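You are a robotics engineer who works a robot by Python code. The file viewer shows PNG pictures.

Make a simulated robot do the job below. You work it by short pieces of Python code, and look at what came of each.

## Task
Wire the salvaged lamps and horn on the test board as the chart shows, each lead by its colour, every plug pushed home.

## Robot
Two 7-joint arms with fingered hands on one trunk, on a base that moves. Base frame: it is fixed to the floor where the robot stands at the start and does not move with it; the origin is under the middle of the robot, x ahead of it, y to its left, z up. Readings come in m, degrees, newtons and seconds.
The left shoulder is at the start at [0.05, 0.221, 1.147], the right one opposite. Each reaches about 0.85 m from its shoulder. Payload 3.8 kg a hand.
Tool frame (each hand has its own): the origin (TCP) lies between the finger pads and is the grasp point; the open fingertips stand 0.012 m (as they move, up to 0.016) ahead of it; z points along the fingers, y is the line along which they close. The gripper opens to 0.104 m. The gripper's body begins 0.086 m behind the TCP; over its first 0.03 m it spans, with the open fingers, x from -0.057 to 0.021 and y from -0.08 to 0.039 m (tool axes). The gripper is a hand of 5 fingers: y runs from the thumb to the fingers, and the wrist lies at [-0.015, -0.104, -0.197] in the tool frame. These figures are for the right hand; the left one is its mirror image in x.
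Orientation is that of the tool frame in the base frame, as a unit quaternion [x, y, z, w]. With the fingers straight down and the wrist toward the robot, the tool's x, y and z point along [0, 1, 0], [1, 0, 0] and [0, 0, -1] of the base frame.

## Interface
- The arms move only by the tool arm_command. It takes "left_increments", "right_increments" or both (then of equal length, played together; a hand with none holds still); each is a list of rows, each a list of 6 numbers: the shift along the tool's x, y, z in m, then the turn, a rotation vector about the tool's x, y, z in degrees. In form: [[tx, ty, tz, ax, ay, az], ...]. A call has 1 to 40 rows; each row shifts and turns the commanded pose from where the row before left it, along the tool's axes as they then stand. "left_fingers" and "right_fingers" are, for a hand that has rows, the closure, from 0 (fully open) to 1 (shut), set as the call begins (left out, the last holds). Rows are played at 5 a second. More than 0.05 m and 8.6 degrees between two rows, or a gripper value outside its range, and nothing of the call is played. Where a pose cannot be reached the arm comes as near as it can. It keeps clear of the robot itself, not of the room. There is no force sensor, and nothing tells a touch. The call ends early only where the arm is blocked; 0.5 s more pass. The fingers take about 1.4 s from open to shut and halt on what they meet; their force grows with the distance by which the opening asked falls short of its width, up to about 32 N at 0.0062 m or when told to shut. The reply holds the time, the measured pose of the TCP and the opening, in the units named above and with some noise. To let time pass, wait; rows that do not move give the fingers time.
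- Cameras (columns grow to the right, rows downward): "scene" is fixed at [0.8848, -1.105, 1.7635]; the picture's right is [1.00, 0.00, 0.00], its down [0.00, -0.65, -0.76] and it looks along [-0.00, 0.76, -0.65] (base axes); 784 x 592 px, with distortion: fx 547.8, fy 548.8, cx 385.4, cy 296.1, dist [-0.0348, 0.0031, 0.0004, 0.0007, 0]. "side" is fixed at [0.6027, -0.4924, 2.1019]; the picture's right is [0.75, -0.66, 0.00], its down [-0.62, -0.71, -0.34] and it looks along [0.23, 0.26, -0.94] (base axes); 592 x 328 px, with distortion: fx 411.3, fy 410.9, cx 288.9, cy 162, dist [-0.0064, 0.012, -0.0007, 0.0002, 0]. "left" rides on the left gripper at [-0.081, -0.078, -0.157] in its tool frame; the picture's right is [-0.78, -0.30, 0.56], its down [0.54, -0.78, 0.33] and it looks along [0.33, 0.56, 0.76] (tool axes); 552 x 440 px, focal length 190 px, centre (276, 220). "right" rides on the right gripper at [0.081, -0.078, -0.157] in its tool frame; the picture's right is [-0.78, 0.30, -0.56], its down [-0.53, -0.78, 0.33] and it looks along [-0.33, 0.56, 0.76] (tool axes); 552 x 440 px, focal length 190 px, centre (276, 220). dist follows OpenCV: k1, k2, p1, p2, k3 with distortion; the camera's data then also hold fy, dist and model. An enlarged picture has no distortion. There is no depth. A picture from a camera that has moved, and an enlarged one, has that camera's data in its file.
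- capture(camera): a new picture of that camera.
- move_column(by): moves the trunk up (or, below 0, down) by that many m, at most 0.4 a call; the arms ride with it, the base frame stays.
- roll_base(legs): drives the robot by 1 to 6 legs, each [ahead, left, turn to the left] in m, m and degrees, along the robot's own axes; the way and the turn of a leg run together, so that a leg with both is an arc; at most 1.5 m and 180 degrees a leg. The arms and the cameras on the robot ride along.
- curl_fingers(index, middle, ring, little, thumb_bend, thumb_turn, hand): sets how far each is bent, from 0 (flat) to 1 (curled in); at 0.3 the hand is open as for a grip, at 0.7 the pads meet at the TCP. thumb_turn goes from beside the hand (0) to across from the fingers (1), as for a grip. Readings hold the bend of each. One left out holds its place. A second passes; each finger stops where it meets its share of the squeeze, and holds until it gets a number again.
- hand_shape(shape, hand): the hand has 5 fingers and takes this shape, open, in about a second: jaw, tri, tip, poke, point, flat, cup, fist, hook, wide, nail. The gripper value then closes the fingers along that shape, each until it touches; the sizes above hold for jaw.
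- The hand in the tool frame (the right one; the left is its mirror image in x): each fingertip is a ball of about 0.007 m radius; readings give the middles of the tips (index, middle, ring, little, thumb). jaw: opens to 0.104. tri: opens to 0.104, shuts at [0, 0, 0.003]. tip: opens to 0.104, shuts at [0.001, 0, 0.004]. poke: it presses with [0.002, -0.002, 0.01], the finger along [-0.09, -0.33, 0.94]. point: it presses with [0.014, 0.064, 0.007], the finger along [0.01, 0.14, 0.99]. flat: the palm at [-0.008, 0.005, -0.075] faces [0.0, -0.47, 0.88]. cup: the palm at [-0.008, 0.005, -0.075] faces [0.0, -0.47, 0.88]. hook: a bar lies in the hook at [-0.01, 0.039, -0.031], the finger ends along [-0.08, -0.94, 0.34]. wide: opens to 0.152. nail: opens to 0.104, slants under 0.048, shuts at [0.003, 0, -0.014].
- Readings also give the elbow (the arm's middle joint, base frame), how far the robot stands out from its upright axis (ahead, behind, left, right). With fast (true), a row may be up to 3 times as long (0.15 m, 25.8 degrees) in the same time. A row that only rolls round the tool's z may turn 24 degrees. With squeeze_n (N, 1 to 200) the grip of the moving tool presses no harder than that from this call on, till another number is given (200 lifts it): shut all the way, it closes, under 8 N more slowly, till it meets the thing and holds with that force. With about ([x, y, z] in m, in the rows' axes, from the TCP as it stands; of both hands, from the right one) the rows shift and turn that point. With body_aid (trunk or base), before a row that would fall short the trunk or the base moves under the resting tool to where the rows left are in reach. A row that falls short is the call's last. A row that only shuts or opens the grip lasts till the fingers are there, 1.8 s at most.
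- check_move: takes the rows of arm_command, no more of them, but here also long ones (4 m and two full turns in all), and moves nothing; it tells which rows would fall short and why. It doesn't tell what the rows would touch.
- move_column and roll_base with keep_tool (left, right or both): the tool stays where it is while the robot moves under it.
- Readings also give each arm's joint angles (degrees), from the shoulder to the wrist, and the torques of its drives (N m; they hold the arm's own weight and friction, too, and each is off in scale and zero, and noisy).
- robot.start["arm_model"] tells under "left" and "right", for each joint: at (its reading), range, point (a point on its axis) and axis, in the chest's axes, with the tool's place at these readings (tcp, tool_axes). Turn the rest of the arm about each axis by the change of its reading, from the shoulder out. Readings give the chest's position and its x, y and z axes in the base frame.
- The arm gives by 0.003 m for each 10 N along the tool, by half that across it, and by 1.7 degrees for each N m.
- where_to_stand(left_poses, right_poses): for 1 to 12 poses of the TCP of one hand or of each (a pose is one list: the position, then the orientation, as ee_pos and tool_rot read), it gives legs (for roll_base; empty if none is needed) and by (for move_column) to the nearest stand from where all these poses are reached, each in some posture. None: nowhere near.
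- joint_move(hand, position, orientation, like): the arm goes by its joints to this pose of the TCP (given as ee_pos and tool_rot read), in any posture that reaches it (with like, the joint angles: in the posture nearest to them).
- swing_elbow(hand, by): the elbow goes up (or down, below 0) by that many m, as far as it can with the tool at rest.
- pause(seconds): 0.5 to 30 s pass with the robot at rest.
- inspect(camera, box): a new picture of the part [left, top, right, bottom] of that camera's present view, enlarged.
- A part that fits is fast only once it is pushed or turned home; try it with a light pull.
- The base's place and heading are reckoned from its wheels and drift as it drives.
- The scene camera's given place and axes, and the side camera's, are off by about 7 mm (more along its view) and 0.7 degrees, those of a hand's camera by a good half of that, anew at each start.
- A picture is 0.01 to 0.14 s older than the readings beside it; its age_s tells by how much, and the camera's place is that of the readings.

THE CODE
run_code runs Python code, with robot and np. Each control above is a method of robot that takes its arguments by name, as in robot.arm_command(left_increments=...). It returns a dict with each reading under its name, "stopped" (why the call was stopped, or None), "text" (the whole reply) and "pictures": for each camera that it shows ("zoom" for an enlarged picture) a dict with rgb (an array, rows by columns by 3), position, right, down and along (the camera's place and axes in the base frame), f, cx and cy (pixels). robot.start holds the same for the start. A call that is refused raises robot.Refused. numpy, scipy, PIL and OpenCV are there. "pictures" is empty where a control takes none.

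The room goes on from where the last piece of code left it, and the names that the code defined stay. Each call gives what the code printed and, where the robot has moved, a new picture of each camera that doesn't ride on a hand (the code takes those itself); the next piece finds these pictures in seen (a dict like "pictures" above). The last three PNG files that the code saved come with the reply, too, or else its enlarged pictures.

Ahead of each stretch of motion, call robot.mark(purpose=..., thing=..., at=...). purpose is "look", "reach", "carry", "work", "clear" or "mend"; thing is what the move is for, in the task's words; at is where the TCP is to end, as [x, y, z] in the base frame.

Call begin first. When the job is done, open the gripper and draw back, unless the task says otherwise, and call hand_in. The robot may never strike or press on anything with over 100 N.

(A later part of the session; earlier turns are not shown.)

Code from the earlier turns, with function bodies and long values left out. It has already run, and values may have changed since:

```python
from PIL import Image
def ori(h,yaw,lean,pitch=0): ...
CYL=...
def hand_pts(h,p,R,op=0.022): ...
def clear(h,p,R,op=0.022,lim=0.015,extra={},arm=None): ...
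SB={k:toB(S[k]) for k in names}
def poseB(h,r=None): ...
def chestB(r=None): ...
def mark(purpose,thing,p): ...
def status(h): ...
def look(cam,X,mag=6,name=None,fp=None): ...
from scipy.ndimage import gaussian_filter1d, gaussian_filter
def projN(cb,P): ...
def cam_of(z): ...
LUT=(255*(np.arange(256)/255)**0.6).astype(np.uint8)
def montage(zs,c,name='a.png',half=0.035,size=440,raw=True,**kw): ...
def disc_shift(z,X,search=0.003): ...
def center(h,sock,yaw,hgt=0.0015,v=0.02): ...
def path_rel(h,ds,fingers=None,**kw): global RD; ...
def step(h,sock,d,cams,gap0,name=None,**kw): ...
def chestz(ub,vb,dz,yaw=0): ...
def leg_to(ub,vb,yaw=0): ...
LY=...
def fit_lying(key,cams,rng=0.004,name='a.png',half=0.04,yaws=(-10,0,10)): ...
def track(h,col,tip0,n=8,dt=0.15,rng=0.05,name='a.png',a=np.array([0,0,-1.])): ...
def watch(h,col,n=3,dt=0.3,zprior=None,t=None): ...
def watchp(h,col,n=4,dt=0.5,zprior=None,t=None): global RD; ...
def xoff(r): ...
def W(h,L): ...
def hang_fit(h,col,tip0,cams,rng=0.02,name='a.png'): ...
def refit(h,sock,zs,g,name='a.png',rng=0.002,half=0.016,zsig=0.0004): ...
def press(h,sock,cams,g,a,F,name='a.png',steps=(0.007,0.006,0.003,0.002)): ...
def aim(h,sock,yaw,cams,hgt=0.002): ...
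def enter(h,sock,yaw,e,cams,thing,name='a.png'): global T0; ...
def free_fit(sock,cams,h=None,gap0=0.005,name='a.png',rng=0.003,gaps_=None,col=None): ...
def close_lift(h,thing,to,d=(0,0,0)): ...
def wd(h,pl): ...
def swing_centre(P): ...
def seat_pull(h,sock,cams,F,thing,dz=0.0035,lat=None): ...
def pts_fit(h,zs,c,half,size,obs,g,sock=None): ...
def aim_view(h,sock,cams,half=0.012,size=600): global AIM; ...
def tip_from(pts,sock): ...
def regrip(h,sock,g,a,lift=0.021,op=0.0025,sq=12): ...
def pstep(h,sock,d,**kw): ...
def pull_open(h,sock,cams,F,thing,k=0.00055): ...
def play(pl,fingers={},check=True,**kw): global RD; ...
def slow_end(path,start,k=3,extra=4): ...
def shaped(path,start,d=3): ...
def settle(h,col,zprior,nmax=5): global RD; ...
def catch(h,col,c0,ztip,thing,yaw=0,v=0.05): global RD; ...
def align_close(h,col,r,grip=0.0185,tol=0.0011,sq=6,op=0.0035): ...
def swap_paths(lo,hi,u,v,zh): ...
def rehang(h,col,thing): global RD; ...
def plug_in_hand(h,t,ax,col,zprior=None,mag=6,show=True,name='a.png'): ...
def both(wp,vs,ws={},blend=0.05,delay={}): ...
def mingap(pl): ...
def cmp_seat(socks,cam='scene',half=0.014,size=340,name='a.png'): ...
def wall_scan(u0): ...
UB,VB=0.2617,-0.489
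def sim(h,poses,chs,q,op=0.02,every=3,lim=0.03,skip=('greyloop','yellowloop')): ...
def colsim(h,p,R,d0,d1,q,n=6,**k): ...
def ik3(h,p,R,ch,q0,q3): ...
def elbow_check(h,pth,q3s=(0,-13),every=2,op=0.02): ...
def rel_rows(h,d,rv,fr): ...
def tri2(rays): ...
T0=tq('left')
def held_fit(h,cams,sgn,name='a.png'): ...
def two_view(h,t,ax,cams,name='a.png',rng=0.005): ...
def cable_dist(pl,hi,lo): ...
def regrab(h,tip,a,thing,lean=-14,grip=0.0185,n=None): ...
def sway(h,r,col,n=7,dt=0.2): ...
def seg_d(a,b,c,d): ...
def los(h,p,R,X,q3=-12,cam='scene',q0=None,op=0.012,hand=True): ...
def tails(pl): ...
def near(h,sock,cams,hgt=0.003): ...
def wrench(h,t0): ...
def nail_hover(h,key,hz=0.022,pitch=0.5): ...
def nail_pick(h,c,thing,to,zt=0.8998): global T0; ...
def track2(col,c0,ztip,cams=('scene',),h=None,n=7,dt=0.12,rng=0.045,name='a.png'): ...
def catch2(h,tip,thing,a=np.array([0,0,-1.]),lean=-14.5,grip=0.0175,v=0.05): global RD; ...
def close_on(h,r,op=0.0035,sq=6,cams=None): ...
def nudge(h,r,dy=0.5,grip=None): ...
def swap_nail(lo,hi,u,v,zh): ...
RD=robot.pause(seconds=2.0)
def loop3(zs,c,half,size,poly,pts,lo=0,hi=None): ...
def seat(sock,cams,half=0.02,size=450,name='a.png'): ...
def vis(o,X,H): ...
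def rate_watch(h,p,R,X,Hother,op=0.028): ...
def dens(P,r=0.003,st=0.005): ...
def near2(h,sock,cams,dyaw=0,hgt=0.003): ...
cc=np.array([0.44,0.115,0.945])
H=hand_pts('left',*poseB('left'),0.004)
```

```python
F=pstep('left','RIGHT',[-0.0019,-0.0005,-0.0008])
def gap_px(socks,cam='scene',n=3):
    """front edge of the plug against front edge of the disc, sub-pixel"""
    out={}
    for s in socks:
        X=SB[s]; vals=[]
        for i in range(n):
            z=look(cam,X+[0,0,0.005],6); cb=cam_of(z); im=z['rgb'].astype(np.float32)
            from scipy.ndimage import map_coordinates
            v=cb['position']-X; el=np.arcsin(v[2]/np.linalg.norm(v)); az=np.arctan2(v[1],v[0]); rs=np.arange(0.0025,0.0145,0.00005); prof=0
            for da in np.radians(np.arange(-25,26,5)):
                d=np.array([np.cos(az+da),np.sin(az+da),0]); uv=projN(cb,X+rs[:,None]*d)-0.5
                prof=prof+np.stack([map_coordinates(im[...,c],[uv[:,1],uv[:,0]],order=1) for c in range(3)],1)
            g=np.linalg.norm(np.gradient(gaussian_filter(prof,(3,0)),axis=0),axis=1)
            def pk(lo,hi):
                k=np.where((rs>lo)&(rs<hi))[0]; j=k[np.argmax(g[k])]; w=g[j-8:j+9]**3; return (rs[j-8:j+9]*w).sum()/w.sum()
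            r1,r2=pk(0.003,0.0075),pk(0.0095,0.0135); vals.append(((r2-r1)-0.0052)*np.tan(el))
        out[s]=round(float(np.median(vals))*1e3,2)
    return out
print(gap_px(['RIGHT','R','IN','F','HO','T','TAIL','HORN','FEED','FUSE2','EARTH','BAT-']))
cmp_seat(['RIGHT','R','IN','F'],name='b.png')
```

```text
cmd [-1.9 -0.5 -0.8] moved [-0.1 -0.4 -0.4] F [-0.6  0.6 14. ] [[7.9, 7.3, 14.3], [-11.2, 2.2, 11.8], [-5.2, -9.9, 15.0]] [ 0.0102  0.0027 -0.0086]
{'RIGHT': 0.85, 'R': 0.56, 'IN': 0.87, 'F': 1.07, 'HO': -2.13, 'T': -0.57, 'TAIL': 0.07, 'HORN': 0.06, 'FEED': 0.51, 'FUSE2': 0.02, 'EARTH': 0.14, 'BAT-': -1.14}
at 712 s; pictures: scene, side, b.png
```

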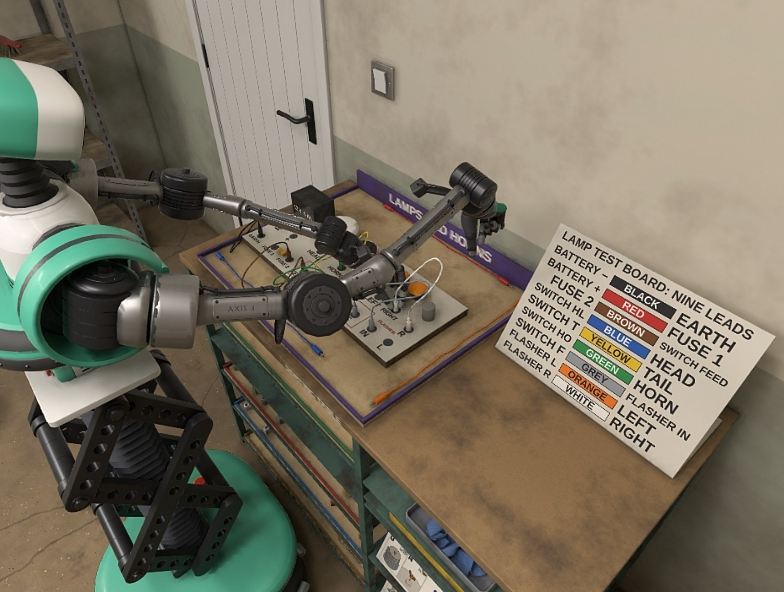

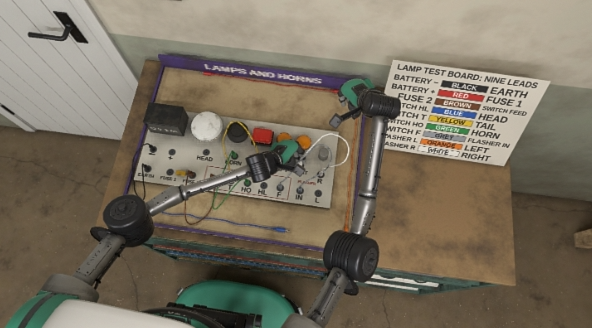

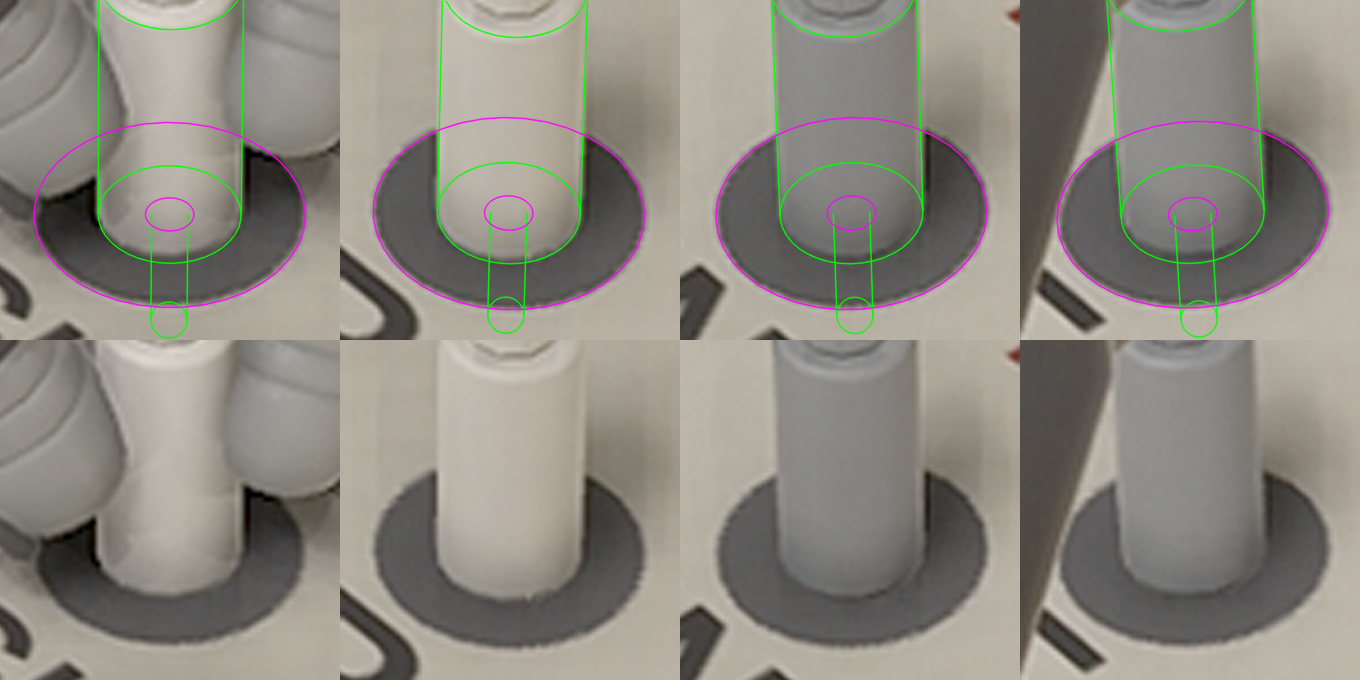

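```python
F=pstep('left','RIGHT',[-0.0003,-0.0002,-0.002])
print(gap_px(['RIGHT','R']))
cmp_seat(['RIGHT','R'],name='b.png')
```

```text
cmd [-0.3 -0.2 -2. ] moved [-1. -1. -1.] F [-0.4  1.5 16.6] [[6.6, 6.8, 14.4], [-11.6, 0.6, 9.9], [-5.7, -10.5, 13.1]] [ 0.0107  0.0021 -0.0081]
{'RIGHT': 0.81, 'R': 0.56}
at 712 s; pictures: scene, side, b.png
```

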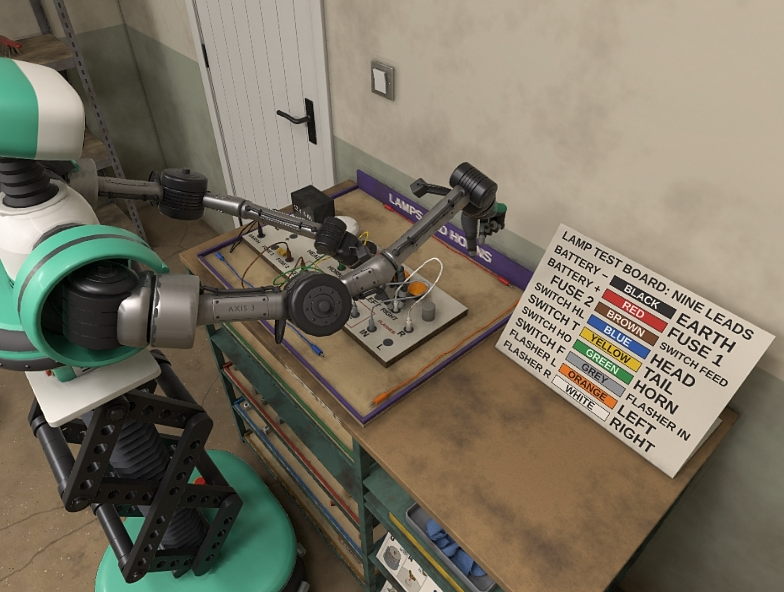

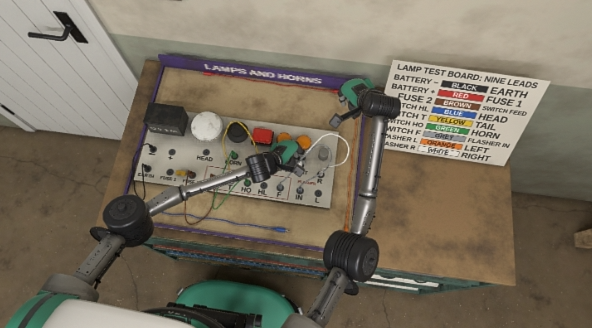

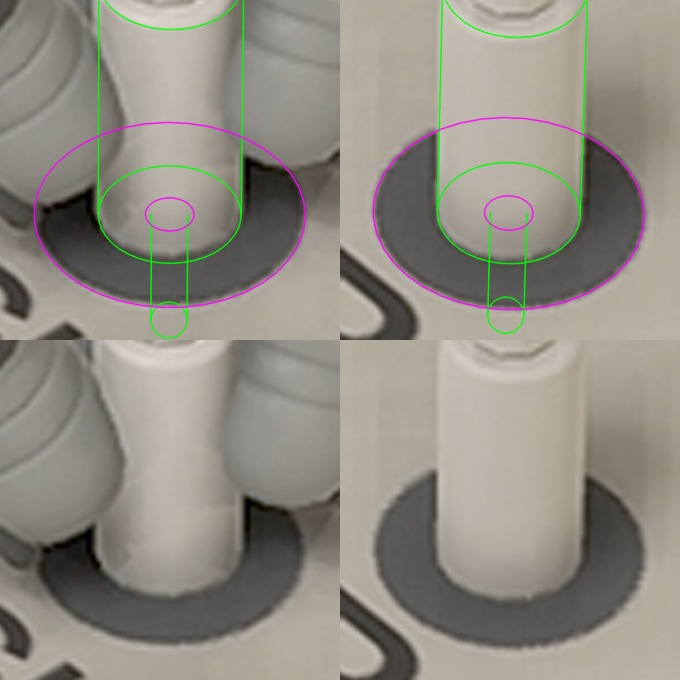

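```python
g,a=pull_open('left','RIGHT',['left','scene'],F,'white plug in RIGHT',k=0.00042)
print(gap_px(['RIGHT','R']))
CYL['plugRIGHT']=(SB['RIGHT'][0],SB['RIGHT'][1],0.006,0.951)
c=np.array([0.48,0.07,1.0]); zs=[look('side',c,3),look('right',c,1.5),look('left',c,1.3)]
montage(zs,c,name='b.png',half=0.12,size=500,raw=False)
```

```text
pull [-1.7 -1.5  3.2] [[6.8, 8.5, 16.3], [-13.3, 4.7, 11.3], [-5.9, -10.1, 15.3]]
pull [-1.1 -0.9 -1.7] [[6.5, 7.2, 14.9], [-13.5, 3.3, 10.0], [-6.1, -11.5, 14.0]]
0.028
left shift [-1.1  0.3] 67; fit n [21, 32] inl 1.00
RIGHT gap -0.0 mm (search 0.0) lean (u,v) deg [-1.6 -0. ]
{'RIGHT': 0.86, 'R': 0.56}
at 716 s; pictures: scene, side, a.png, b.png
```

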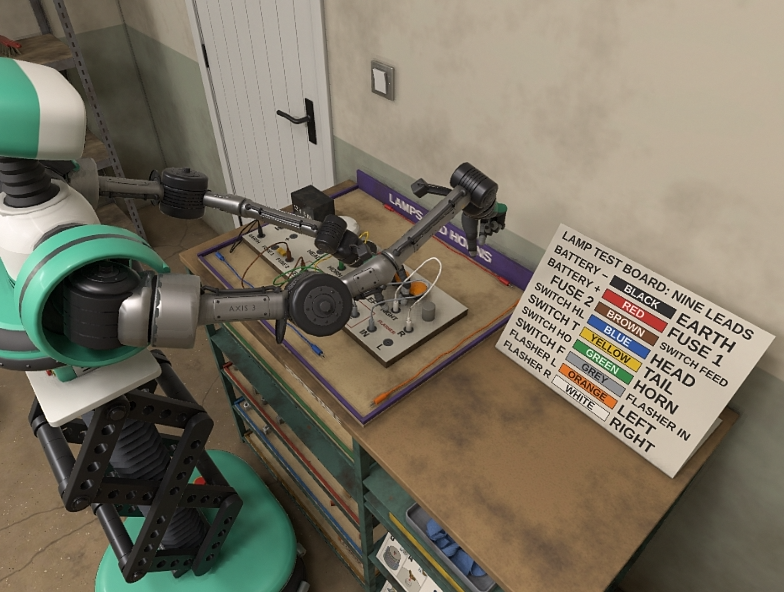

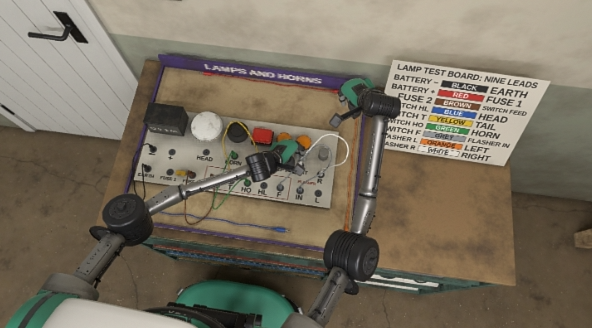

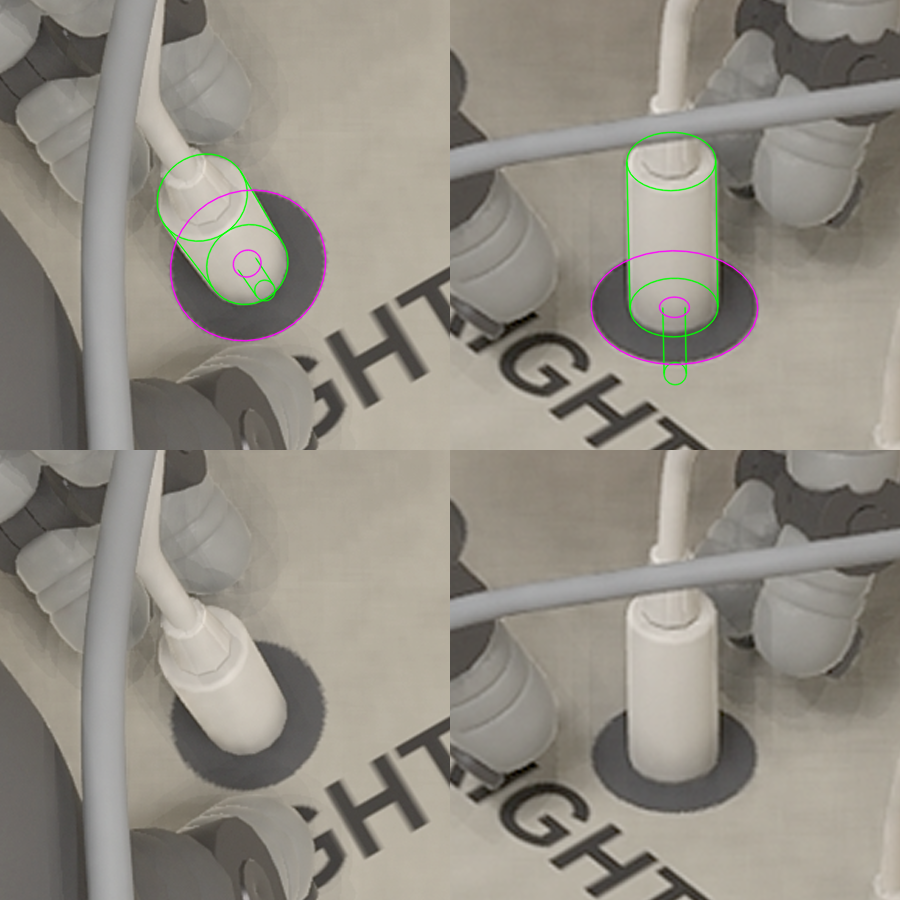

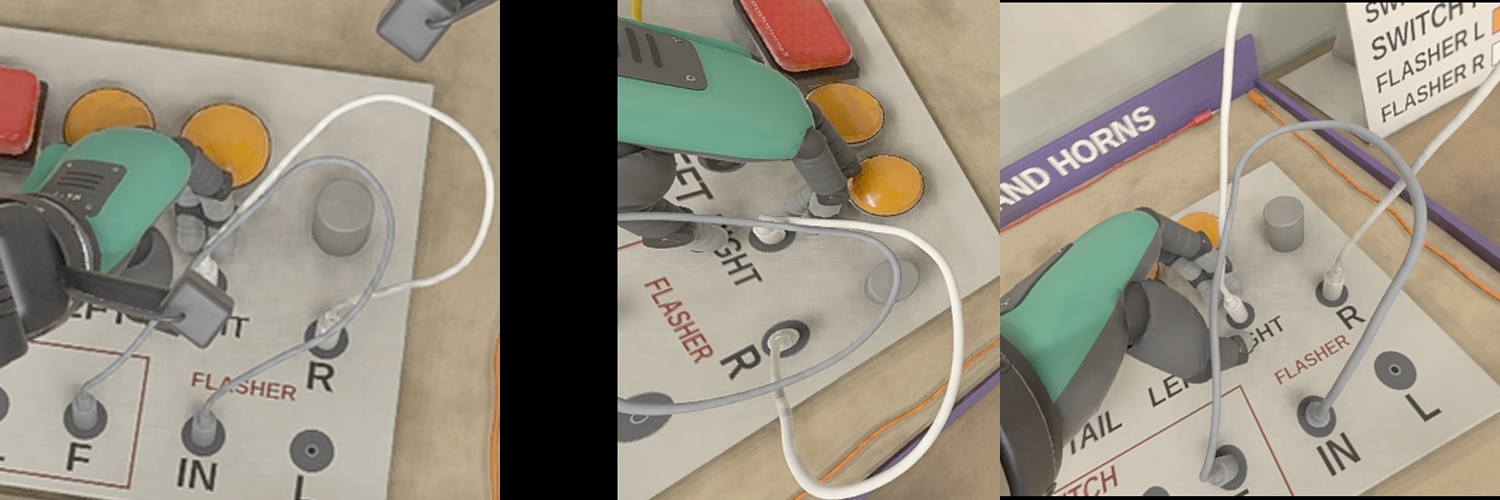

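```python
print(LY['redR'])
cc=np.array([0.51,0.355,0.899]); zs=[look('side',cc,6),look('scene',cc,6),look('right',cc,3)]
montage(zs,cc,name='a.png',half=0.085,size=520,raw=False)
def ortho(z,u0,u1,v0,v1,zz,res=0.0002):
    from scipy.ndimage import map_coordinates
    U,V=np.meshgrid(np.arange(u0,u1,res),np.arange(v1,v0,-res)); uv=projN(cam_of(z),np.c_[U.ravel(),V.ravel(),np.full(U.size,zz)])-0.5
    im=np.stack([map_coordinates(z['rgb'][...,c].astype(np.float32),[uv[:,1],uv[:,0]],order=1) for c in range(3)],1).reshape(*U.shape,3).astype(np.uint8)
    im=LUT[im].copy()
    for x in np.arange(np.ceil(u0/0.02)*0.02,u1,0.02): im[::4,int((x-u0)/res)]=(0,255,255)
    for y in np.arange(np.ceil(v0/0.01)*0.01,v1-1e-6,0.01): im[min(int((v1-y)/res),len(im)-1),::4]=(0,255,255)
    return im
Image.fromarray(np.vstack([ortho(z,0.40,0.64,0.33,0.39,0.8975) for z in zs])).save('b.png')
```

```text
(array([0.5724, 0.3617, 0.9   ]), array([ 0.9987, -0.0277,  0.0433]))
at 716 s; pictures: a.png, b.png
```

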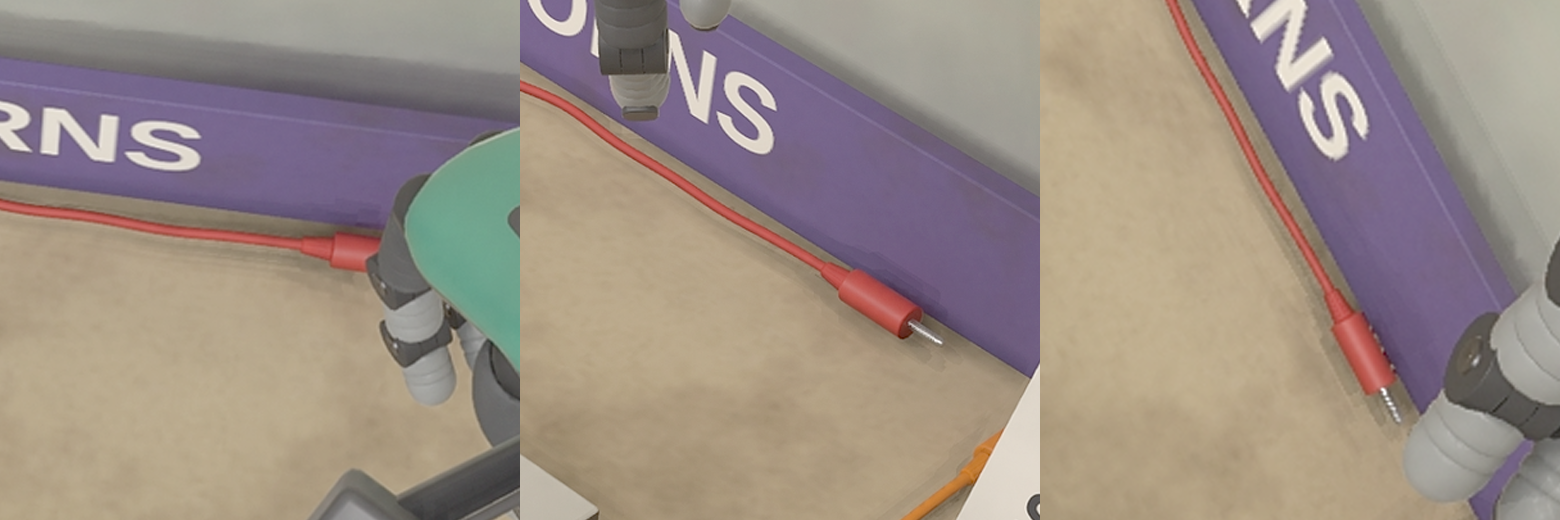

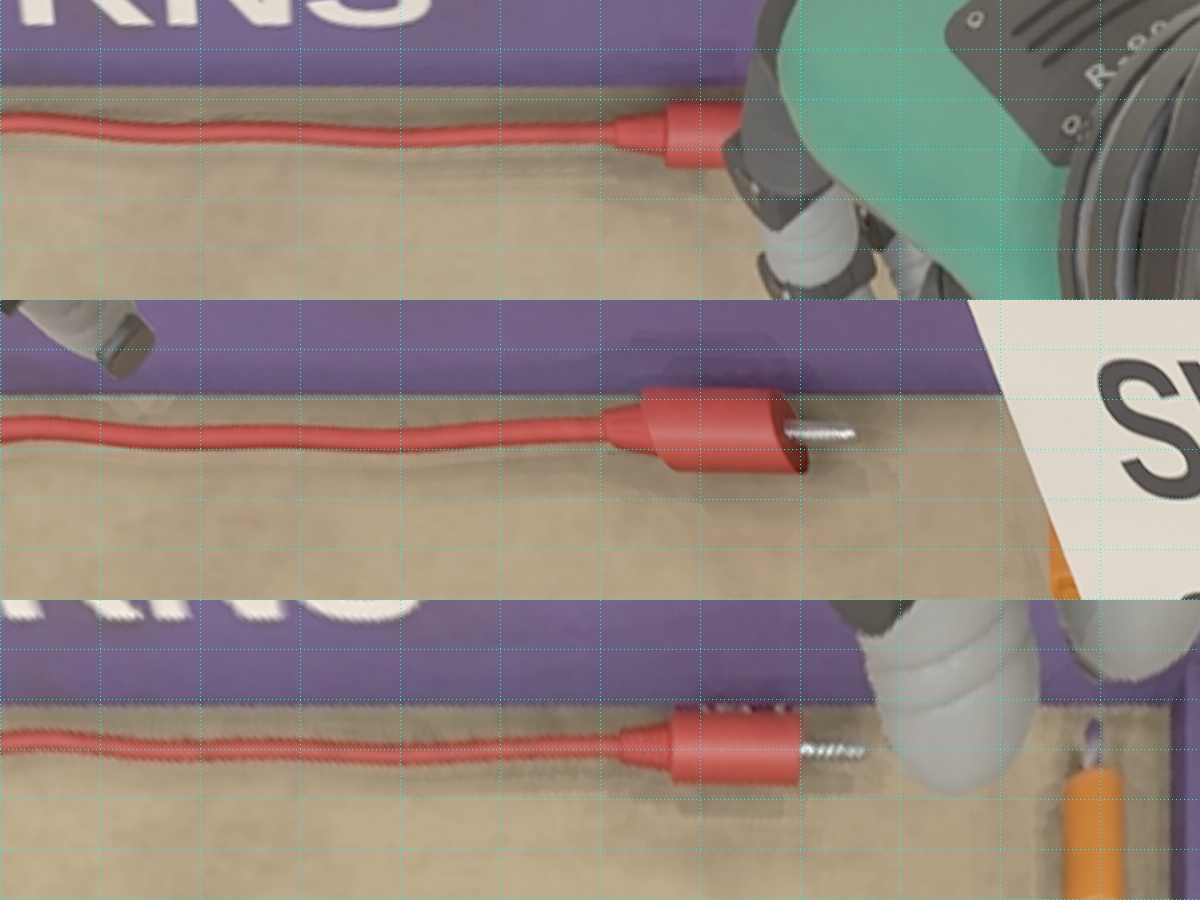

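```python
import linecache
ks=[k for k in linecache.cache if not k.startswith('/')]; print(len(ks),ks[-5:], pstep.__code__.co_filename)
```

```text
348 ['code343', 'code344', 'code345', 'code346', 'code347'] code183
at 716 s; pictures: none, as the robot has not moved
```

```python
print(chestB()[0])
IT=np.array([0.014,0.063,0.0])
def pt_pose(X,yaw=0,lean=0,pitch=6):
    R=ori('right',yaw,lean,pitch); return np.array(X)-R@IT,R
for dz in (-0.01,-0.035,-0.06,-0.085):
    ch=chestz(UB,VB,dz); print('dz',dz,ch[0].round(3))
    for nm,(p,R) in {'rake6':pt_pose([0.583,0.368,0.901],0,0,6),'rake10':pt_pose([0.583,0.368,0.901],0,0,10),'rake6y-10':pt_pose([0.583,0.368,0.901],-10,0,6),'pick30':(np.array([0.535,0.30,0.887]),ori('right',-22,0,0.5)),'pick28':(np.array([0.53,0.28,0.887]),ori('right',-25,0,0.5))}.items():
        o=[]
        for q3 in(-10,-30):
            q,e,P=ik3('right',p,R,ch,[80,15,q3,40,20,-60,0],q3); cl=[c for c in clear('right',p,R,0.02,lim=0.2,arm=P) if c[1] in('fore','upper')]
            o.append((q.round(0).tolist(),P[3].round(3).tolist(),cl[0]))
        print(' ',nm,round(np.linalg.norm(P[5]-P[1]),3),o)
```

```text
[ 0.2618 -0.509   1.2814]
dz -0.01 [ 0.262 -0.474  1.142]
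  rake6 0.623 [([88.0, 13.0, -10.0, 11.0, 22.0, -47.0, -14.0], [0.543, -0.149, 1.109], (16, 'fore', 'chart')), ([88.0, 15.0, -30.0, 11.0, 40.0, -46.0, -12.0], [0.543, -0.149, 1.109], (16, 'fore', 'chart'))]
  rake10 0.621 [([82.0, 14.0, -10.0, 19.0, 24.0, -46.0, -14.0], [0.548, -0.154, 1.081], (15, 'fore', 'chart')), ([83.0, 17.0, -30.0, 19.0, 41.0, -45.0, -10.0], [0.555, -0.155, 1.084], (15, 'fore', 'chart'))]
  rake6y-10 0.623 [([88.0, 10.0, -10.0, 11.0, 10.0, -47.0, 3.0], [0.528, -0.146, 1.109], (45, 'fore', 'chart')), ([89.0, 12.0, -30.0, 11.0, 28.0, -46.0, 5.0], [0.528, -0.146, 1.109], (45, 'fore', 'chart'))]
  pick30 0.623 [([88.0, 3.0, -10.0, 11.0, -5.0, -54.0, 25.0], [0.495, -0.143, 1.111], (94, 'fore', 'flash')), ([89.0, 5.0, -30.0, 11.0, 14.0, -54.0, 28.0], [0.495, -0.143, 1.111], (94, 'fore', 'flash'))]
  pick28 0.615 [([79.0, 4.0, -10.0, 30.0, -6.0, -65.0, 29.0], [0.5, -0.151, 1.062], (73, 'fore', 'plugIN')), ([81.0, 9.0, -30.0, 30.0, 11.0, -65.0, 34.0], [0.516, -0.151, 1.068], (79, 'fore', 'plugIN'))]
dz -0.035 [ 0.262 -0.464  1.114]
  rake6 0.62 [([87.0, 14.0, -10.0, 22.0, 21.0, -55.0, -12.0], [0.55, -0.142, 1.065], (12, 'fore', 'chart')), ([88.0, 18.0, -30.0, 22.0, 39.0, -53.0, -8.0], [0.56, -0.144, 1.069], (12, 'fore', 'chart'))]
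  rake10 0.609 [([78.0, 16.0, -10.0, 35.0, 23.0, -56.0, -9.0], [0.56, -0.154, 1.025], (15, 'fore', 'chart')), ([81.0, 22.0, -30.0, 35.0, 39.0, -53.0, -3.0], [0.58, -0.157, 1.035], (15, 'fore', 'chart'))]
  rake6y-10 0.612 [([81.0, 13.0, -10.0, 33.0, 10.0, -60.0, 5.0], [0.541, -0.146, 1.037], (45, 'fore', 'chart')), ([83.0, 18.0, -30.0, 33.0, 27.0, -58.0, 11.0], [0.56, -0.148, 1.046], (45, 'fore', 'chart'))]
  pick30 0.622 [([90.0, 4.0, -10.0, 18.0, -4.0, -61.0, 24.0], [0.499, -0.133, 1.078], (83, 'fore', 'plugIN')), ([91.0, 7.0, -30.0, 18.0, 15.0, -61.0, 27.0], [0.505, -0.133, 1.08], (84, 'fore', 'plugR'))]
  pick28 0.603 [([78.0, 5.0, -10.0, 40.0, -5.0, -73.0, 27.0], [0.505, -0.146, 1.019], (50, 'fore', 'plugIN')), ([81.0, 13.0, -30.0, 40.0, 13.0, -72.0, 35.0], [0.532, -0.146, 1.03], (61, 'fore', 'plugIN'))]
dz -0.06 [ 0.262 -0.454  1.087]
  rake6 0.61 [([85.0, 16.0, -10.0, 35.0, 21.0, -63.0, -9.0], [0.559, -0.138, 1.017], (12, 'fore', 'chart')), ([87.0, 22.0, -30.0, 35.0, 38.0, -61.0, -3.0], [0.579, -0.142, 1.026], (12, 'fore', 'chart'))]
  rake10 0.598 [([79.0, 18.0, -10.0, 44.0, 23.0, -62.0, -7.0], [0.567, -0.148, 0.989], (15, 'fore', 'chart')), ([82.0, 25.0, -30.0, 44.0, 38.0, -58.0, 0.0], [0.594, -0.154, 1.003], (15, 'fore', 'chart'))]
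  rake6y-10 0.601 [([81.0, 14.0, -10.0, 41.0, 11.0, -66.0, 6.0], [0.548, -0.139, 1.0], (45, 'fore', 'chart')), ([84.0, 21.0, -30.0, 41.0, 27.0, -64.0, 13.0], [0.574, -0.144, 1.012], (45, 'fore', 'chart'))]
  pick30 0.611 [([86.0, 6.0, -10.0, 33.0, -3.0, -71.0, 23.0], [0.507, -0.128, 1.022], (49, 'fore', 'plugIN')), ([89.0, 11.0, -30.0, 33.0, 15.0, -70.0, 29.0], [0.526, -0.129, 1.03], (59, 'fore', 'plugIN'))]
  pick28 0.593 [([79.0, 6.0, -10.0, 47.0, -4.0, -79.0, 27.0], [0.51, -0.137, 0.987], (32, 'fore', 'plugIN')), ([82.0, 15.0, -30.0, 47.0, 14.0, -78.0, 35.0], [0.542, -0.138, 1.0], (46, 'fore', 'rimF'))]
dz -0.085 [ 0.262 -0.443  1.059]
  rake6 0.601 [([86.0, 17.0, -10.0, 42.0, 21.0, -69.0, -7.0], [0.565, -0.131, 0.984], (12, 'fore', 'chart')), ([89.0, 25.0, -30.0, 42.0, 38.0, -66.0, -1.0], [0.591, -0.137, 0.997], (12, 'fore', 'chart'))]
  rake10 0.588 [([80.0, 19.0, -10.0, 49.0, 23.0, -67.0, -5.0], [0.573, -0.14, 0.96], (6, 'fore', 'rimF')), ([84.0, 27.0, -30.0, 49.0, 39.0, -63.0, 2.0], [0.605, -0.148, 0.976], (15, 'fore', 'chart'))]
  rake6y-10 0.592 [([83.0, 15.0, -10.0, 47.0, 11.0, -72.0, 6.0], [0.553, -0.131, 0.97], (19, 'fore', 'rimF')), ([86.0, 23.0, -30.0, 47.0, 28.0, -69.0, 14.0], [0.584, -0.137, 0.985], (32, 'fore', 'rimF'))]
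  pick30 0.602 [([87.0, 7.0, -10.0, 40.0, -2.0, -77.0, 22.0], [0.511, -0.119, 0.988], (27, 'fore', 'plugIN')), ([90.0, 14.0, -30.0, 40.0, 16.0, -76.0, 29.0], [0.538, -0.121, 0.999], (43, 'fore', 'plugIN'))]
  pick28 0.584 [([81.0, 7.0, -10.0, 52.0, -4.0, -84.0, 26.0], [0.513, -0.127, 0.959], (10, 'fore', 'rimF')), ([85.0, 16.0, -30.0, 52.0, 15.0, -83.0, 35.0], [0.55, -0.129, 0.975], (24, 'fore', 'rimF'))]
at 716 s; pictures: none, as the robot has not moved
```

```python
print([ (j['range']) for j in robot.start['arm_model']['right']['joints']] if 'joints' in robot.start['arm_model']['right'] else robot.start['arm_model']['right'])
BY=-0.193; chL=chestz(UB,VB,0.125+BY); print(chL[0])
for p,o in [((0.575,0.245,1.20),(-5,0,12)),((0.575,0.26,1.22),(-5,0,18)),((0.575,0.275,1.22),(-5,0,22)),((0.575,0.26,1.25),(-5,0,18))]:
    p=np.array(p); R=ori('right',*o); print(p,o,'d high',wd('right',[(p,R)])[1])
    for q3 in(-12,-30):
        q,e,P=ik3('right',p+[0,0,BY],R,chL,[80,15,q3,60,20,-70,0],q3); cl=[c for c in clear('right',p+[0,0,BY],R,0.02,lim=0.2,arm=P) if c[1] in('fore','upper')]
        print('   ',q3,q.round(0),P[3].round(3),round(np.linalg.norm(P[5]-P[1]),3),cl[:2])
for p,o in [((0.12,0.12,1.30),(0,-14,25)),((0.10,0.16,1.32),(0,-14,30)),((0.08,0.12,1.35),(0,-14,30)),((0.08,0.2,1.33),(0,-10,30))]:
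    p=np.array(p); R=ori('left',*o); print(p,o,'d high',wd('left',[(p,R)])[1])
    for q3 in(-20,-45):
        q0,e,P0=ik3('left',p,R,chestB(),[80,15,q3,60,20,-70,0],q3)
        q,e,P=ik3('left',p+[0,0,BY],R,chL,[80,15,q3,60,20,-70,0],q3); cl=[c for c in clear('left',p+[0,0,BY],R,0.02,lim=0.2,arm=P) if c[1] in('fore','upper')]
        print('   ',q3,q0.round(0),q.round(0),P[3].round(3),round(np.linalg.norm(P[5]-P[1]),3),cl[:2])
```

```text
{'at': [77.25, 57.7, -36.25, 126.39, -112.02, 105.85, -128.22], 'range': [[-66.0, 170.0], [-23.0, 147.0], [-147.0, 147.0], [2.0, 144.0], [-164.0, 164.0], [-115.0, 115.0], [-172.0, 172.0]], 'point': [[0.0397, -0.1521, 0.0002], [0.0397, -0.2211, 0.0002], [0.0854, -0.2952, -0.0101], [0.2116, -0.4586, -0.0142], [0.2594, -0.3939, 0.0594], [0.3099, -0.2253, 0.1964], [0.3489, -0.2253, 0.1576]], 'axis': [[0.0, -1.0, 0.0], [-0.2206, 0.0, -0.9754], [0.5212, -0.8452, -0.1179], [-0.5345, -0.431, 0.7271], [0.2264, 0.7558, 0.6144], [-0.5545, 0.6186, -0.5566], [0.7085, 0.0001, -0.7057]], 'slides': [False, False, False, False, False, False, False], 'tcp': [0.4412, -0.2103, 0.0159], 'tool_axes': [[-0.0001, 1.0, 0.0], [0.99, 0.0001, 0.1411], [0.1411, 0.0, -0.99]]}
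[ 0.2617 -0.4503  1.0779]
[0.575 0.245 1.2  ] (-5, 0, 12) d high [0.586]
    -12 [ 77.  23. -12.  73.  21. -85.   8.] [ 0.589 -0.156  0.972] 0.533 [(16, 'fore', 'rimF'), (16, 'upper', 'rimF')]
    -30 [ 82.  34. -30.  73.  36. -79.  18.] [ 0.635 -0.17   1.001] 0.533 [(44, 'fore', 'rimF'), (44, 'fore', 'rimR')]
[0.575 0.26  1.22 ] (-5, 0, 18) d high [0.585]
    -12 [ 77.  23. -12.  74.  20. -80.   8.] [ 0.589 -0.155  0.973] 0.531 [(17, 'fore', 'rimF'), (17, 'upper', 'rimF')]
    -30 [ 82.  34. -30.  74.  34. -74.  19.] [ 0.635 -0.17   1.002] 0.531 [(46, 'fore', 'rimF'), (46, 'fore', 'rimR')]
[0.575 0.275 1.22 ] (-5, 0, 22) d high [0.587]
    -12 [ 76.  22. -12.  73.  19. -74.   8.] [ 0.587 -0.156  0.969] 0.533 [(13, 'fore', 'rimF'), (13, 'upper', 'rimF')]
    -30 [ 81.  34. -30.  73.  32. -69.  19.] [ 0.633 -0.17   0.997] 0.533 [(41, 'fore', 'rimF'), (41, 'fore', 'rimR')]
[0.575 0.26  1.25 ] (-5, 0, 18) d high [0.591]
    -12 [ 82.  22. -12.  71.  20. -82.   7.] [ 0.585 -0.147  0.994] 0.539 [(38, 'fore', 'rimF'), (38, 'upper', 'rimF')]
    -30 [ 87.  33. -30.  71.  34. -77.  17.] [ 0.63  -0.162  1.019] 0.539 [(63, 'fore', 'rimF'), (63, 'fore', 'rimR')]
[0.12 0.12 1.3 ] (0, -14, 25) d high [0.44]
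    -20 [ 61.  22. -20. 101.  30. -86.  31.] [ 73.  27. -20. 113.  34. -93.  37.] [-0.083 -0.169  0.959] 0.394 [(7, 'fore', 'rimF'), (7, 'fore', 'rimL')]
    -45 [ 76.  42. -45. 101.  47. -73.  48.] [ 90.  48. -45. 113.  51. -78.  54.] [-0.164 -0.203  1.04 ] 0.394 [(107, 'fore', 'table'), (107, 'upper', 'table')]
[0.1  0.16 1.32] (0, -14, 30) d high [0.469]
    -20 [ 65.  23. -20.  93.  30. -77.  27.] [ 75.  28. -20. 106.  34. -85.  33.] [-0.088 -0.168  0.969] 0.423 [(18, 'fore', 'rimF'), (18, 'fore', 'rimL')]
    -45 [ 78.  41. -45.  93.  45. -65.  42.] [ 91.  48. -45. 106.  49. -71.  48.] [-0.161 -0.2    1.042] 0.423 [(108, 'fore', 'table'), (108, 'upper', 'table')]
[0.08 0.12 1.35] (0, -14, 30) d high [0.444]
    -20 [ 66.  30. -20. 100.  37. -82.  30.] [ 79.  36. -20. 111.  42. -88.  37.] [-0.123 -0.18   0.993] 0.401 [(53, 'fore', 'table'), (53, 'upper', 'table')]
    -45 [ 81.  48. -45. 100.  52. -69.  44.] [ 96.  55. -45. 111.  56. -73.  50.] [-0.185 -0.225  1.064] 0.401 [(136, 'upper', 'table'), (137, 'fore', 'table')]
[0.08 0.2  1.33] (0, -10, 30) d high [0.51]
    -20 [ 70.  20. -20.  81.  27. -74.  20.] [ 80.  25. -20.  95.  30. -83.  26.] [-0.071 -0.153  0.986] 0.463 [(30, 'fore', 'rimL'), (30, 'upper', 'rimL')]
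    -45 [ 82.  35. -45.  81.  43. -65.  35.] [ 94.  42. -45.  95.  46. -71.  41.] [-0.141 -0.182  1.049] 0.463 [(110, 'fore', 'table'), (110, 'upper', 'table')]
at 716 s; pictures: none, as the robot has not moved
```

```python
pl0,Rl0=poseB('left')
wp={'left':[(pl0+[-0.022,-0.001,0.022],Rl0),(pl0+[-0.05,-0.004,0.07],Rl0),(np.array([0.36,0.08,1.14]),ori('left',-6,-16,4)),(np.array([0.06,0.11,1.185]),ori('left',0,-14,24))],
    'right':[(np.array([0.575,0.268,1.255]),ori('right',-6,0,18))]}
pl=both(wp,{'left':0.13,'right':0.06},ws={'right':14},blend=0.04,delay={'right':4}); print(len(pl['left'])); mingap(pl); print(wd('right',pl['right'][::3])[1])
print([clear('left',p,R,0.028,lim=0.008) for p,R in pl['left'][:8]])
mark('clear','white plug in RIGHT',pl['left'][-1][0])
ok=play(pl,fingers={}); print(ok); status('left'); status('right')
```

```text
23
min gap 0.106 dist [0.24, 0.23, 0.23, 0.23, 0.25, 0.28, 0.33, 0.38, 0.43, 0.48, 0.53, 0.54]
[0.592, 0.592, 0.59, 0.588, 0.588, 0.591, 0.597, 0.599]
[[(5, 'idxtip', 'plugRIGHT')], [], [], [], [], [], [], []]
True
left p [0.0609 0.1094 1.1852] q [79.4, 63.3, -69.9, 108.8, 49.1, -49.0, 58.2] elb [-0.207 -0.312  1.256] op 0.028 tips [-0.009, 0.0212, 0.0038] [-0.0001, -0.0224, 0.0033] stop None
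right p [0.5755 0.268  1.2581] q [83.9, 20.4, -28.2, 44.1, 27.2, -65.2, 9.2] elb [ 0.572 -0.193  1.27 ] op 0.0271 tips [0.0093, 0.0209, 0.0035] [0.0, -0.0223, 0.0035] stop None
at 721 s; pictures: scene, side
```

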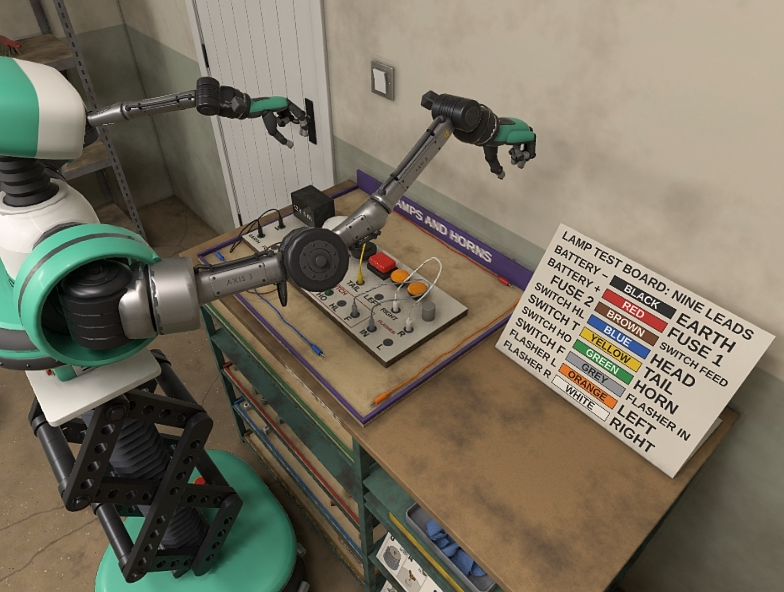

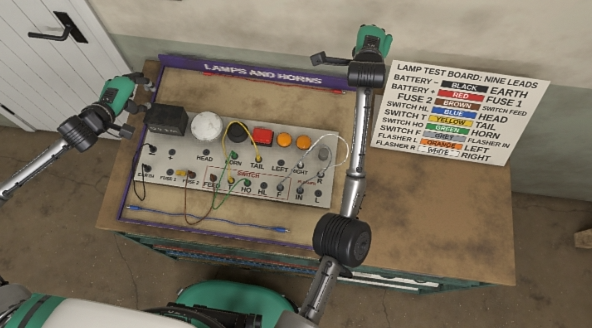

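```python
LY['redR']=fit_lying('redR',['scene','side'],rng=0.003,name='a.png',yaws=(-4,0,4))
print(gap_px(['RIGHT','R','IN','F','HO','T','TAIL','HORN','FEED','FUSE2','EARTH','BAT-']))
z=look('side',[0.33,0.12,0.95],1.9); Image.fromarray(LUT[z['rgb']]).resize((1480,820)).save('b.png')
```

```text
fit n [46, 47] inl 0.98
redR tip [0.5724 0.3618 0.9001] axis [ 0.999 -0.025  0.043] yaw -1.4 centre [0.546  0.3624 0.8989]
{'RIGHT': 0.83, 'R': 0.58, 'IN': 0.87, 'F': 1.06, 'HO': 0.14, 'T': -0.37, 'TAIL': 0.78, 'HORN': 1.05, 'FEED': 2.12, 'FUSE2': 0.21, 'EARTH': 0.14, 'BAT-': 0.38}
at 721 s; pictures: a.png, b.png
```

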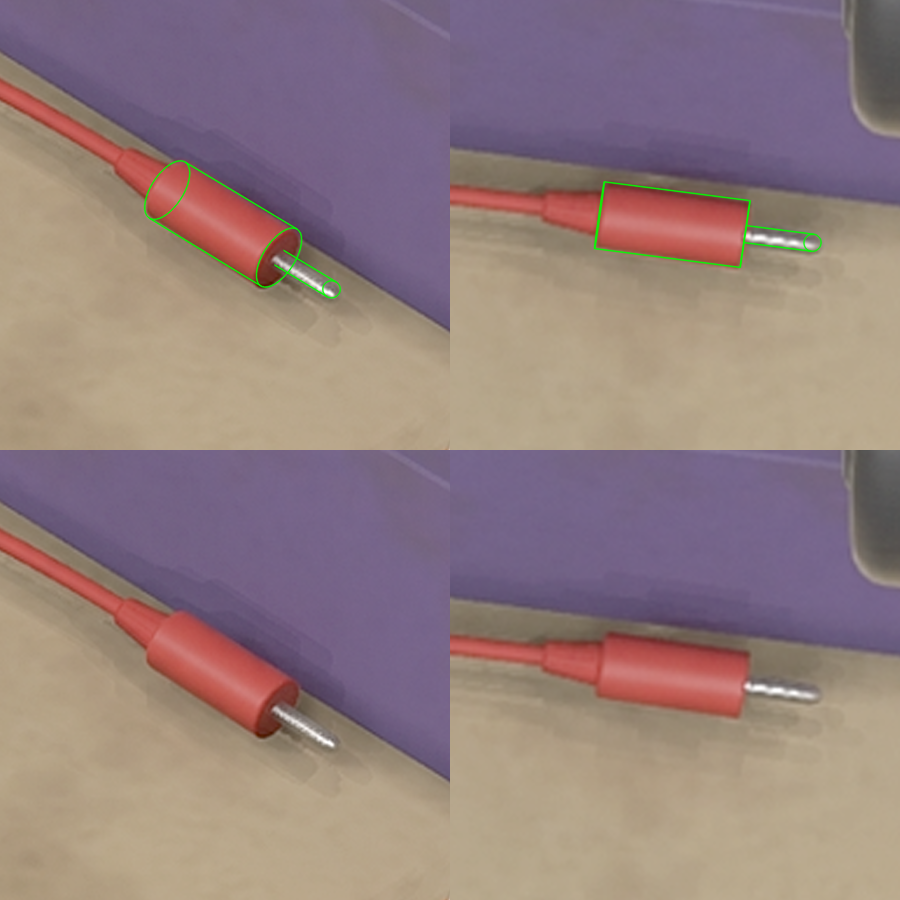

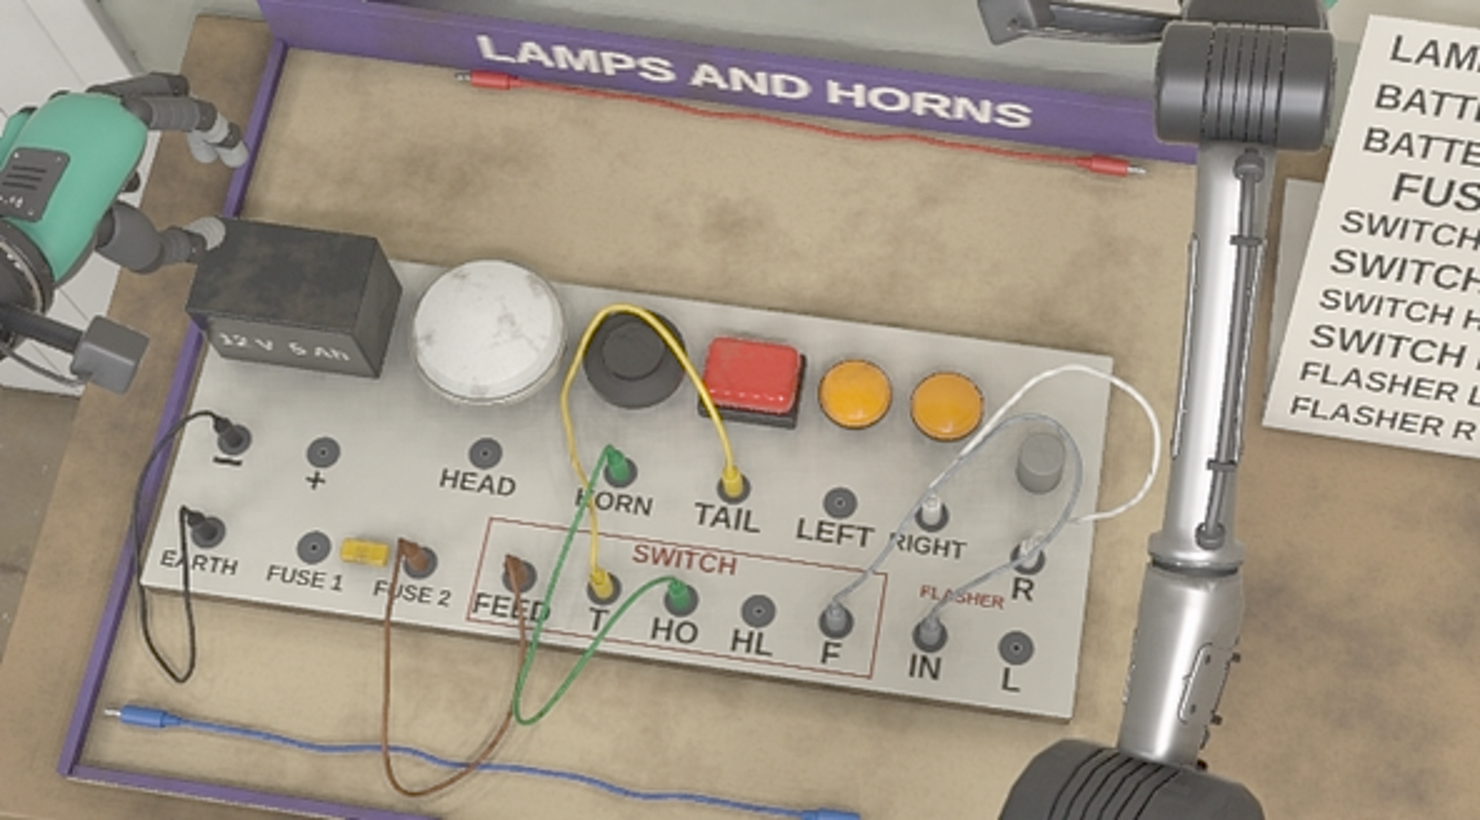

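```python
mark('reach','red lead plug',[0.58,0.309,0.905])
RD=robot.hand_shape(shape='nail',hand='right'); print(RD['right_fingertips'])
RD=robot.move_column(by=BY,keep_tool='left'); print(RD['stopped'],chestB()[0]); status('left'); status('right')
IT=np.array(RD['right_fingertips'][0])
def ix_pose(X,yaw=-8,pitch=0.0):
    R=ori('right',yaw,0,pitch); return np.array(X)-R@np.array(RD['right_fingertips'][0]),R
for z_ in(0.96,0.9015):
    p,R=ix_pose([0.586,0.367,z_]); print(p.round(4),wd('right',[(p,R)])[1],[(p+R@np.array(t)).round(4) for t in RD['right_fingertips']])
```

```text
[[0.0007, 0.0554, 0.0038], [-0.0087, -0.0033, -0.0462], [-0.0247, -0.0071, -0.0551], [-0.0366, -0.0089, -0.0623], [-0.0002, -0.0599, 0.0015]]
None [ 0.2624 -0.4518  1.0827]
left p [0.0609 0.1105 1.1881] q [110.8, 57.6, -56.3, 104.4, 69.3, -75.5, 47.4] elb [-0.189 -0.236  1.114] op 0.028 tips [-0.009, 0.0212, 0.0038] [-0.0001, -0.0224, 0.0033] stop None
right p [0.5756 0.2686 1.0658] q [84.0, 21.1, -13.6, 67.8, 19.2, -80.4, 8.3] elb [ 0.584 -0.146  1.011] op 0.0999 tips [0.0006, 0.0538, 0.0046] [-0.0002, -0.0599, 0.0015] stop None
[0.5791 0.3136 0.9646] [0.636] [array([0.586, 0.367, 0.96 ]), array([0.5875, 0.3091, 1.0116]), array([0.6026, 0.3032, 1.0197]), array([0.6141, 0.2997, 1.0269]), array([0.571 , 0.2543, 0.9631])]
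[0.5791 0.3136 0.9061] [0.63] [array([0.586 , 0.367 , 0.9015]), array([0.5875, 0.3091, 0.9531]), array([0.6026, 0.3032, 0.9612]), array([0.6141, 0.2997, 0.9684]), array([0.571 , 0.2543, 0.9046])]
at 725 s; pictures: scene, side
```

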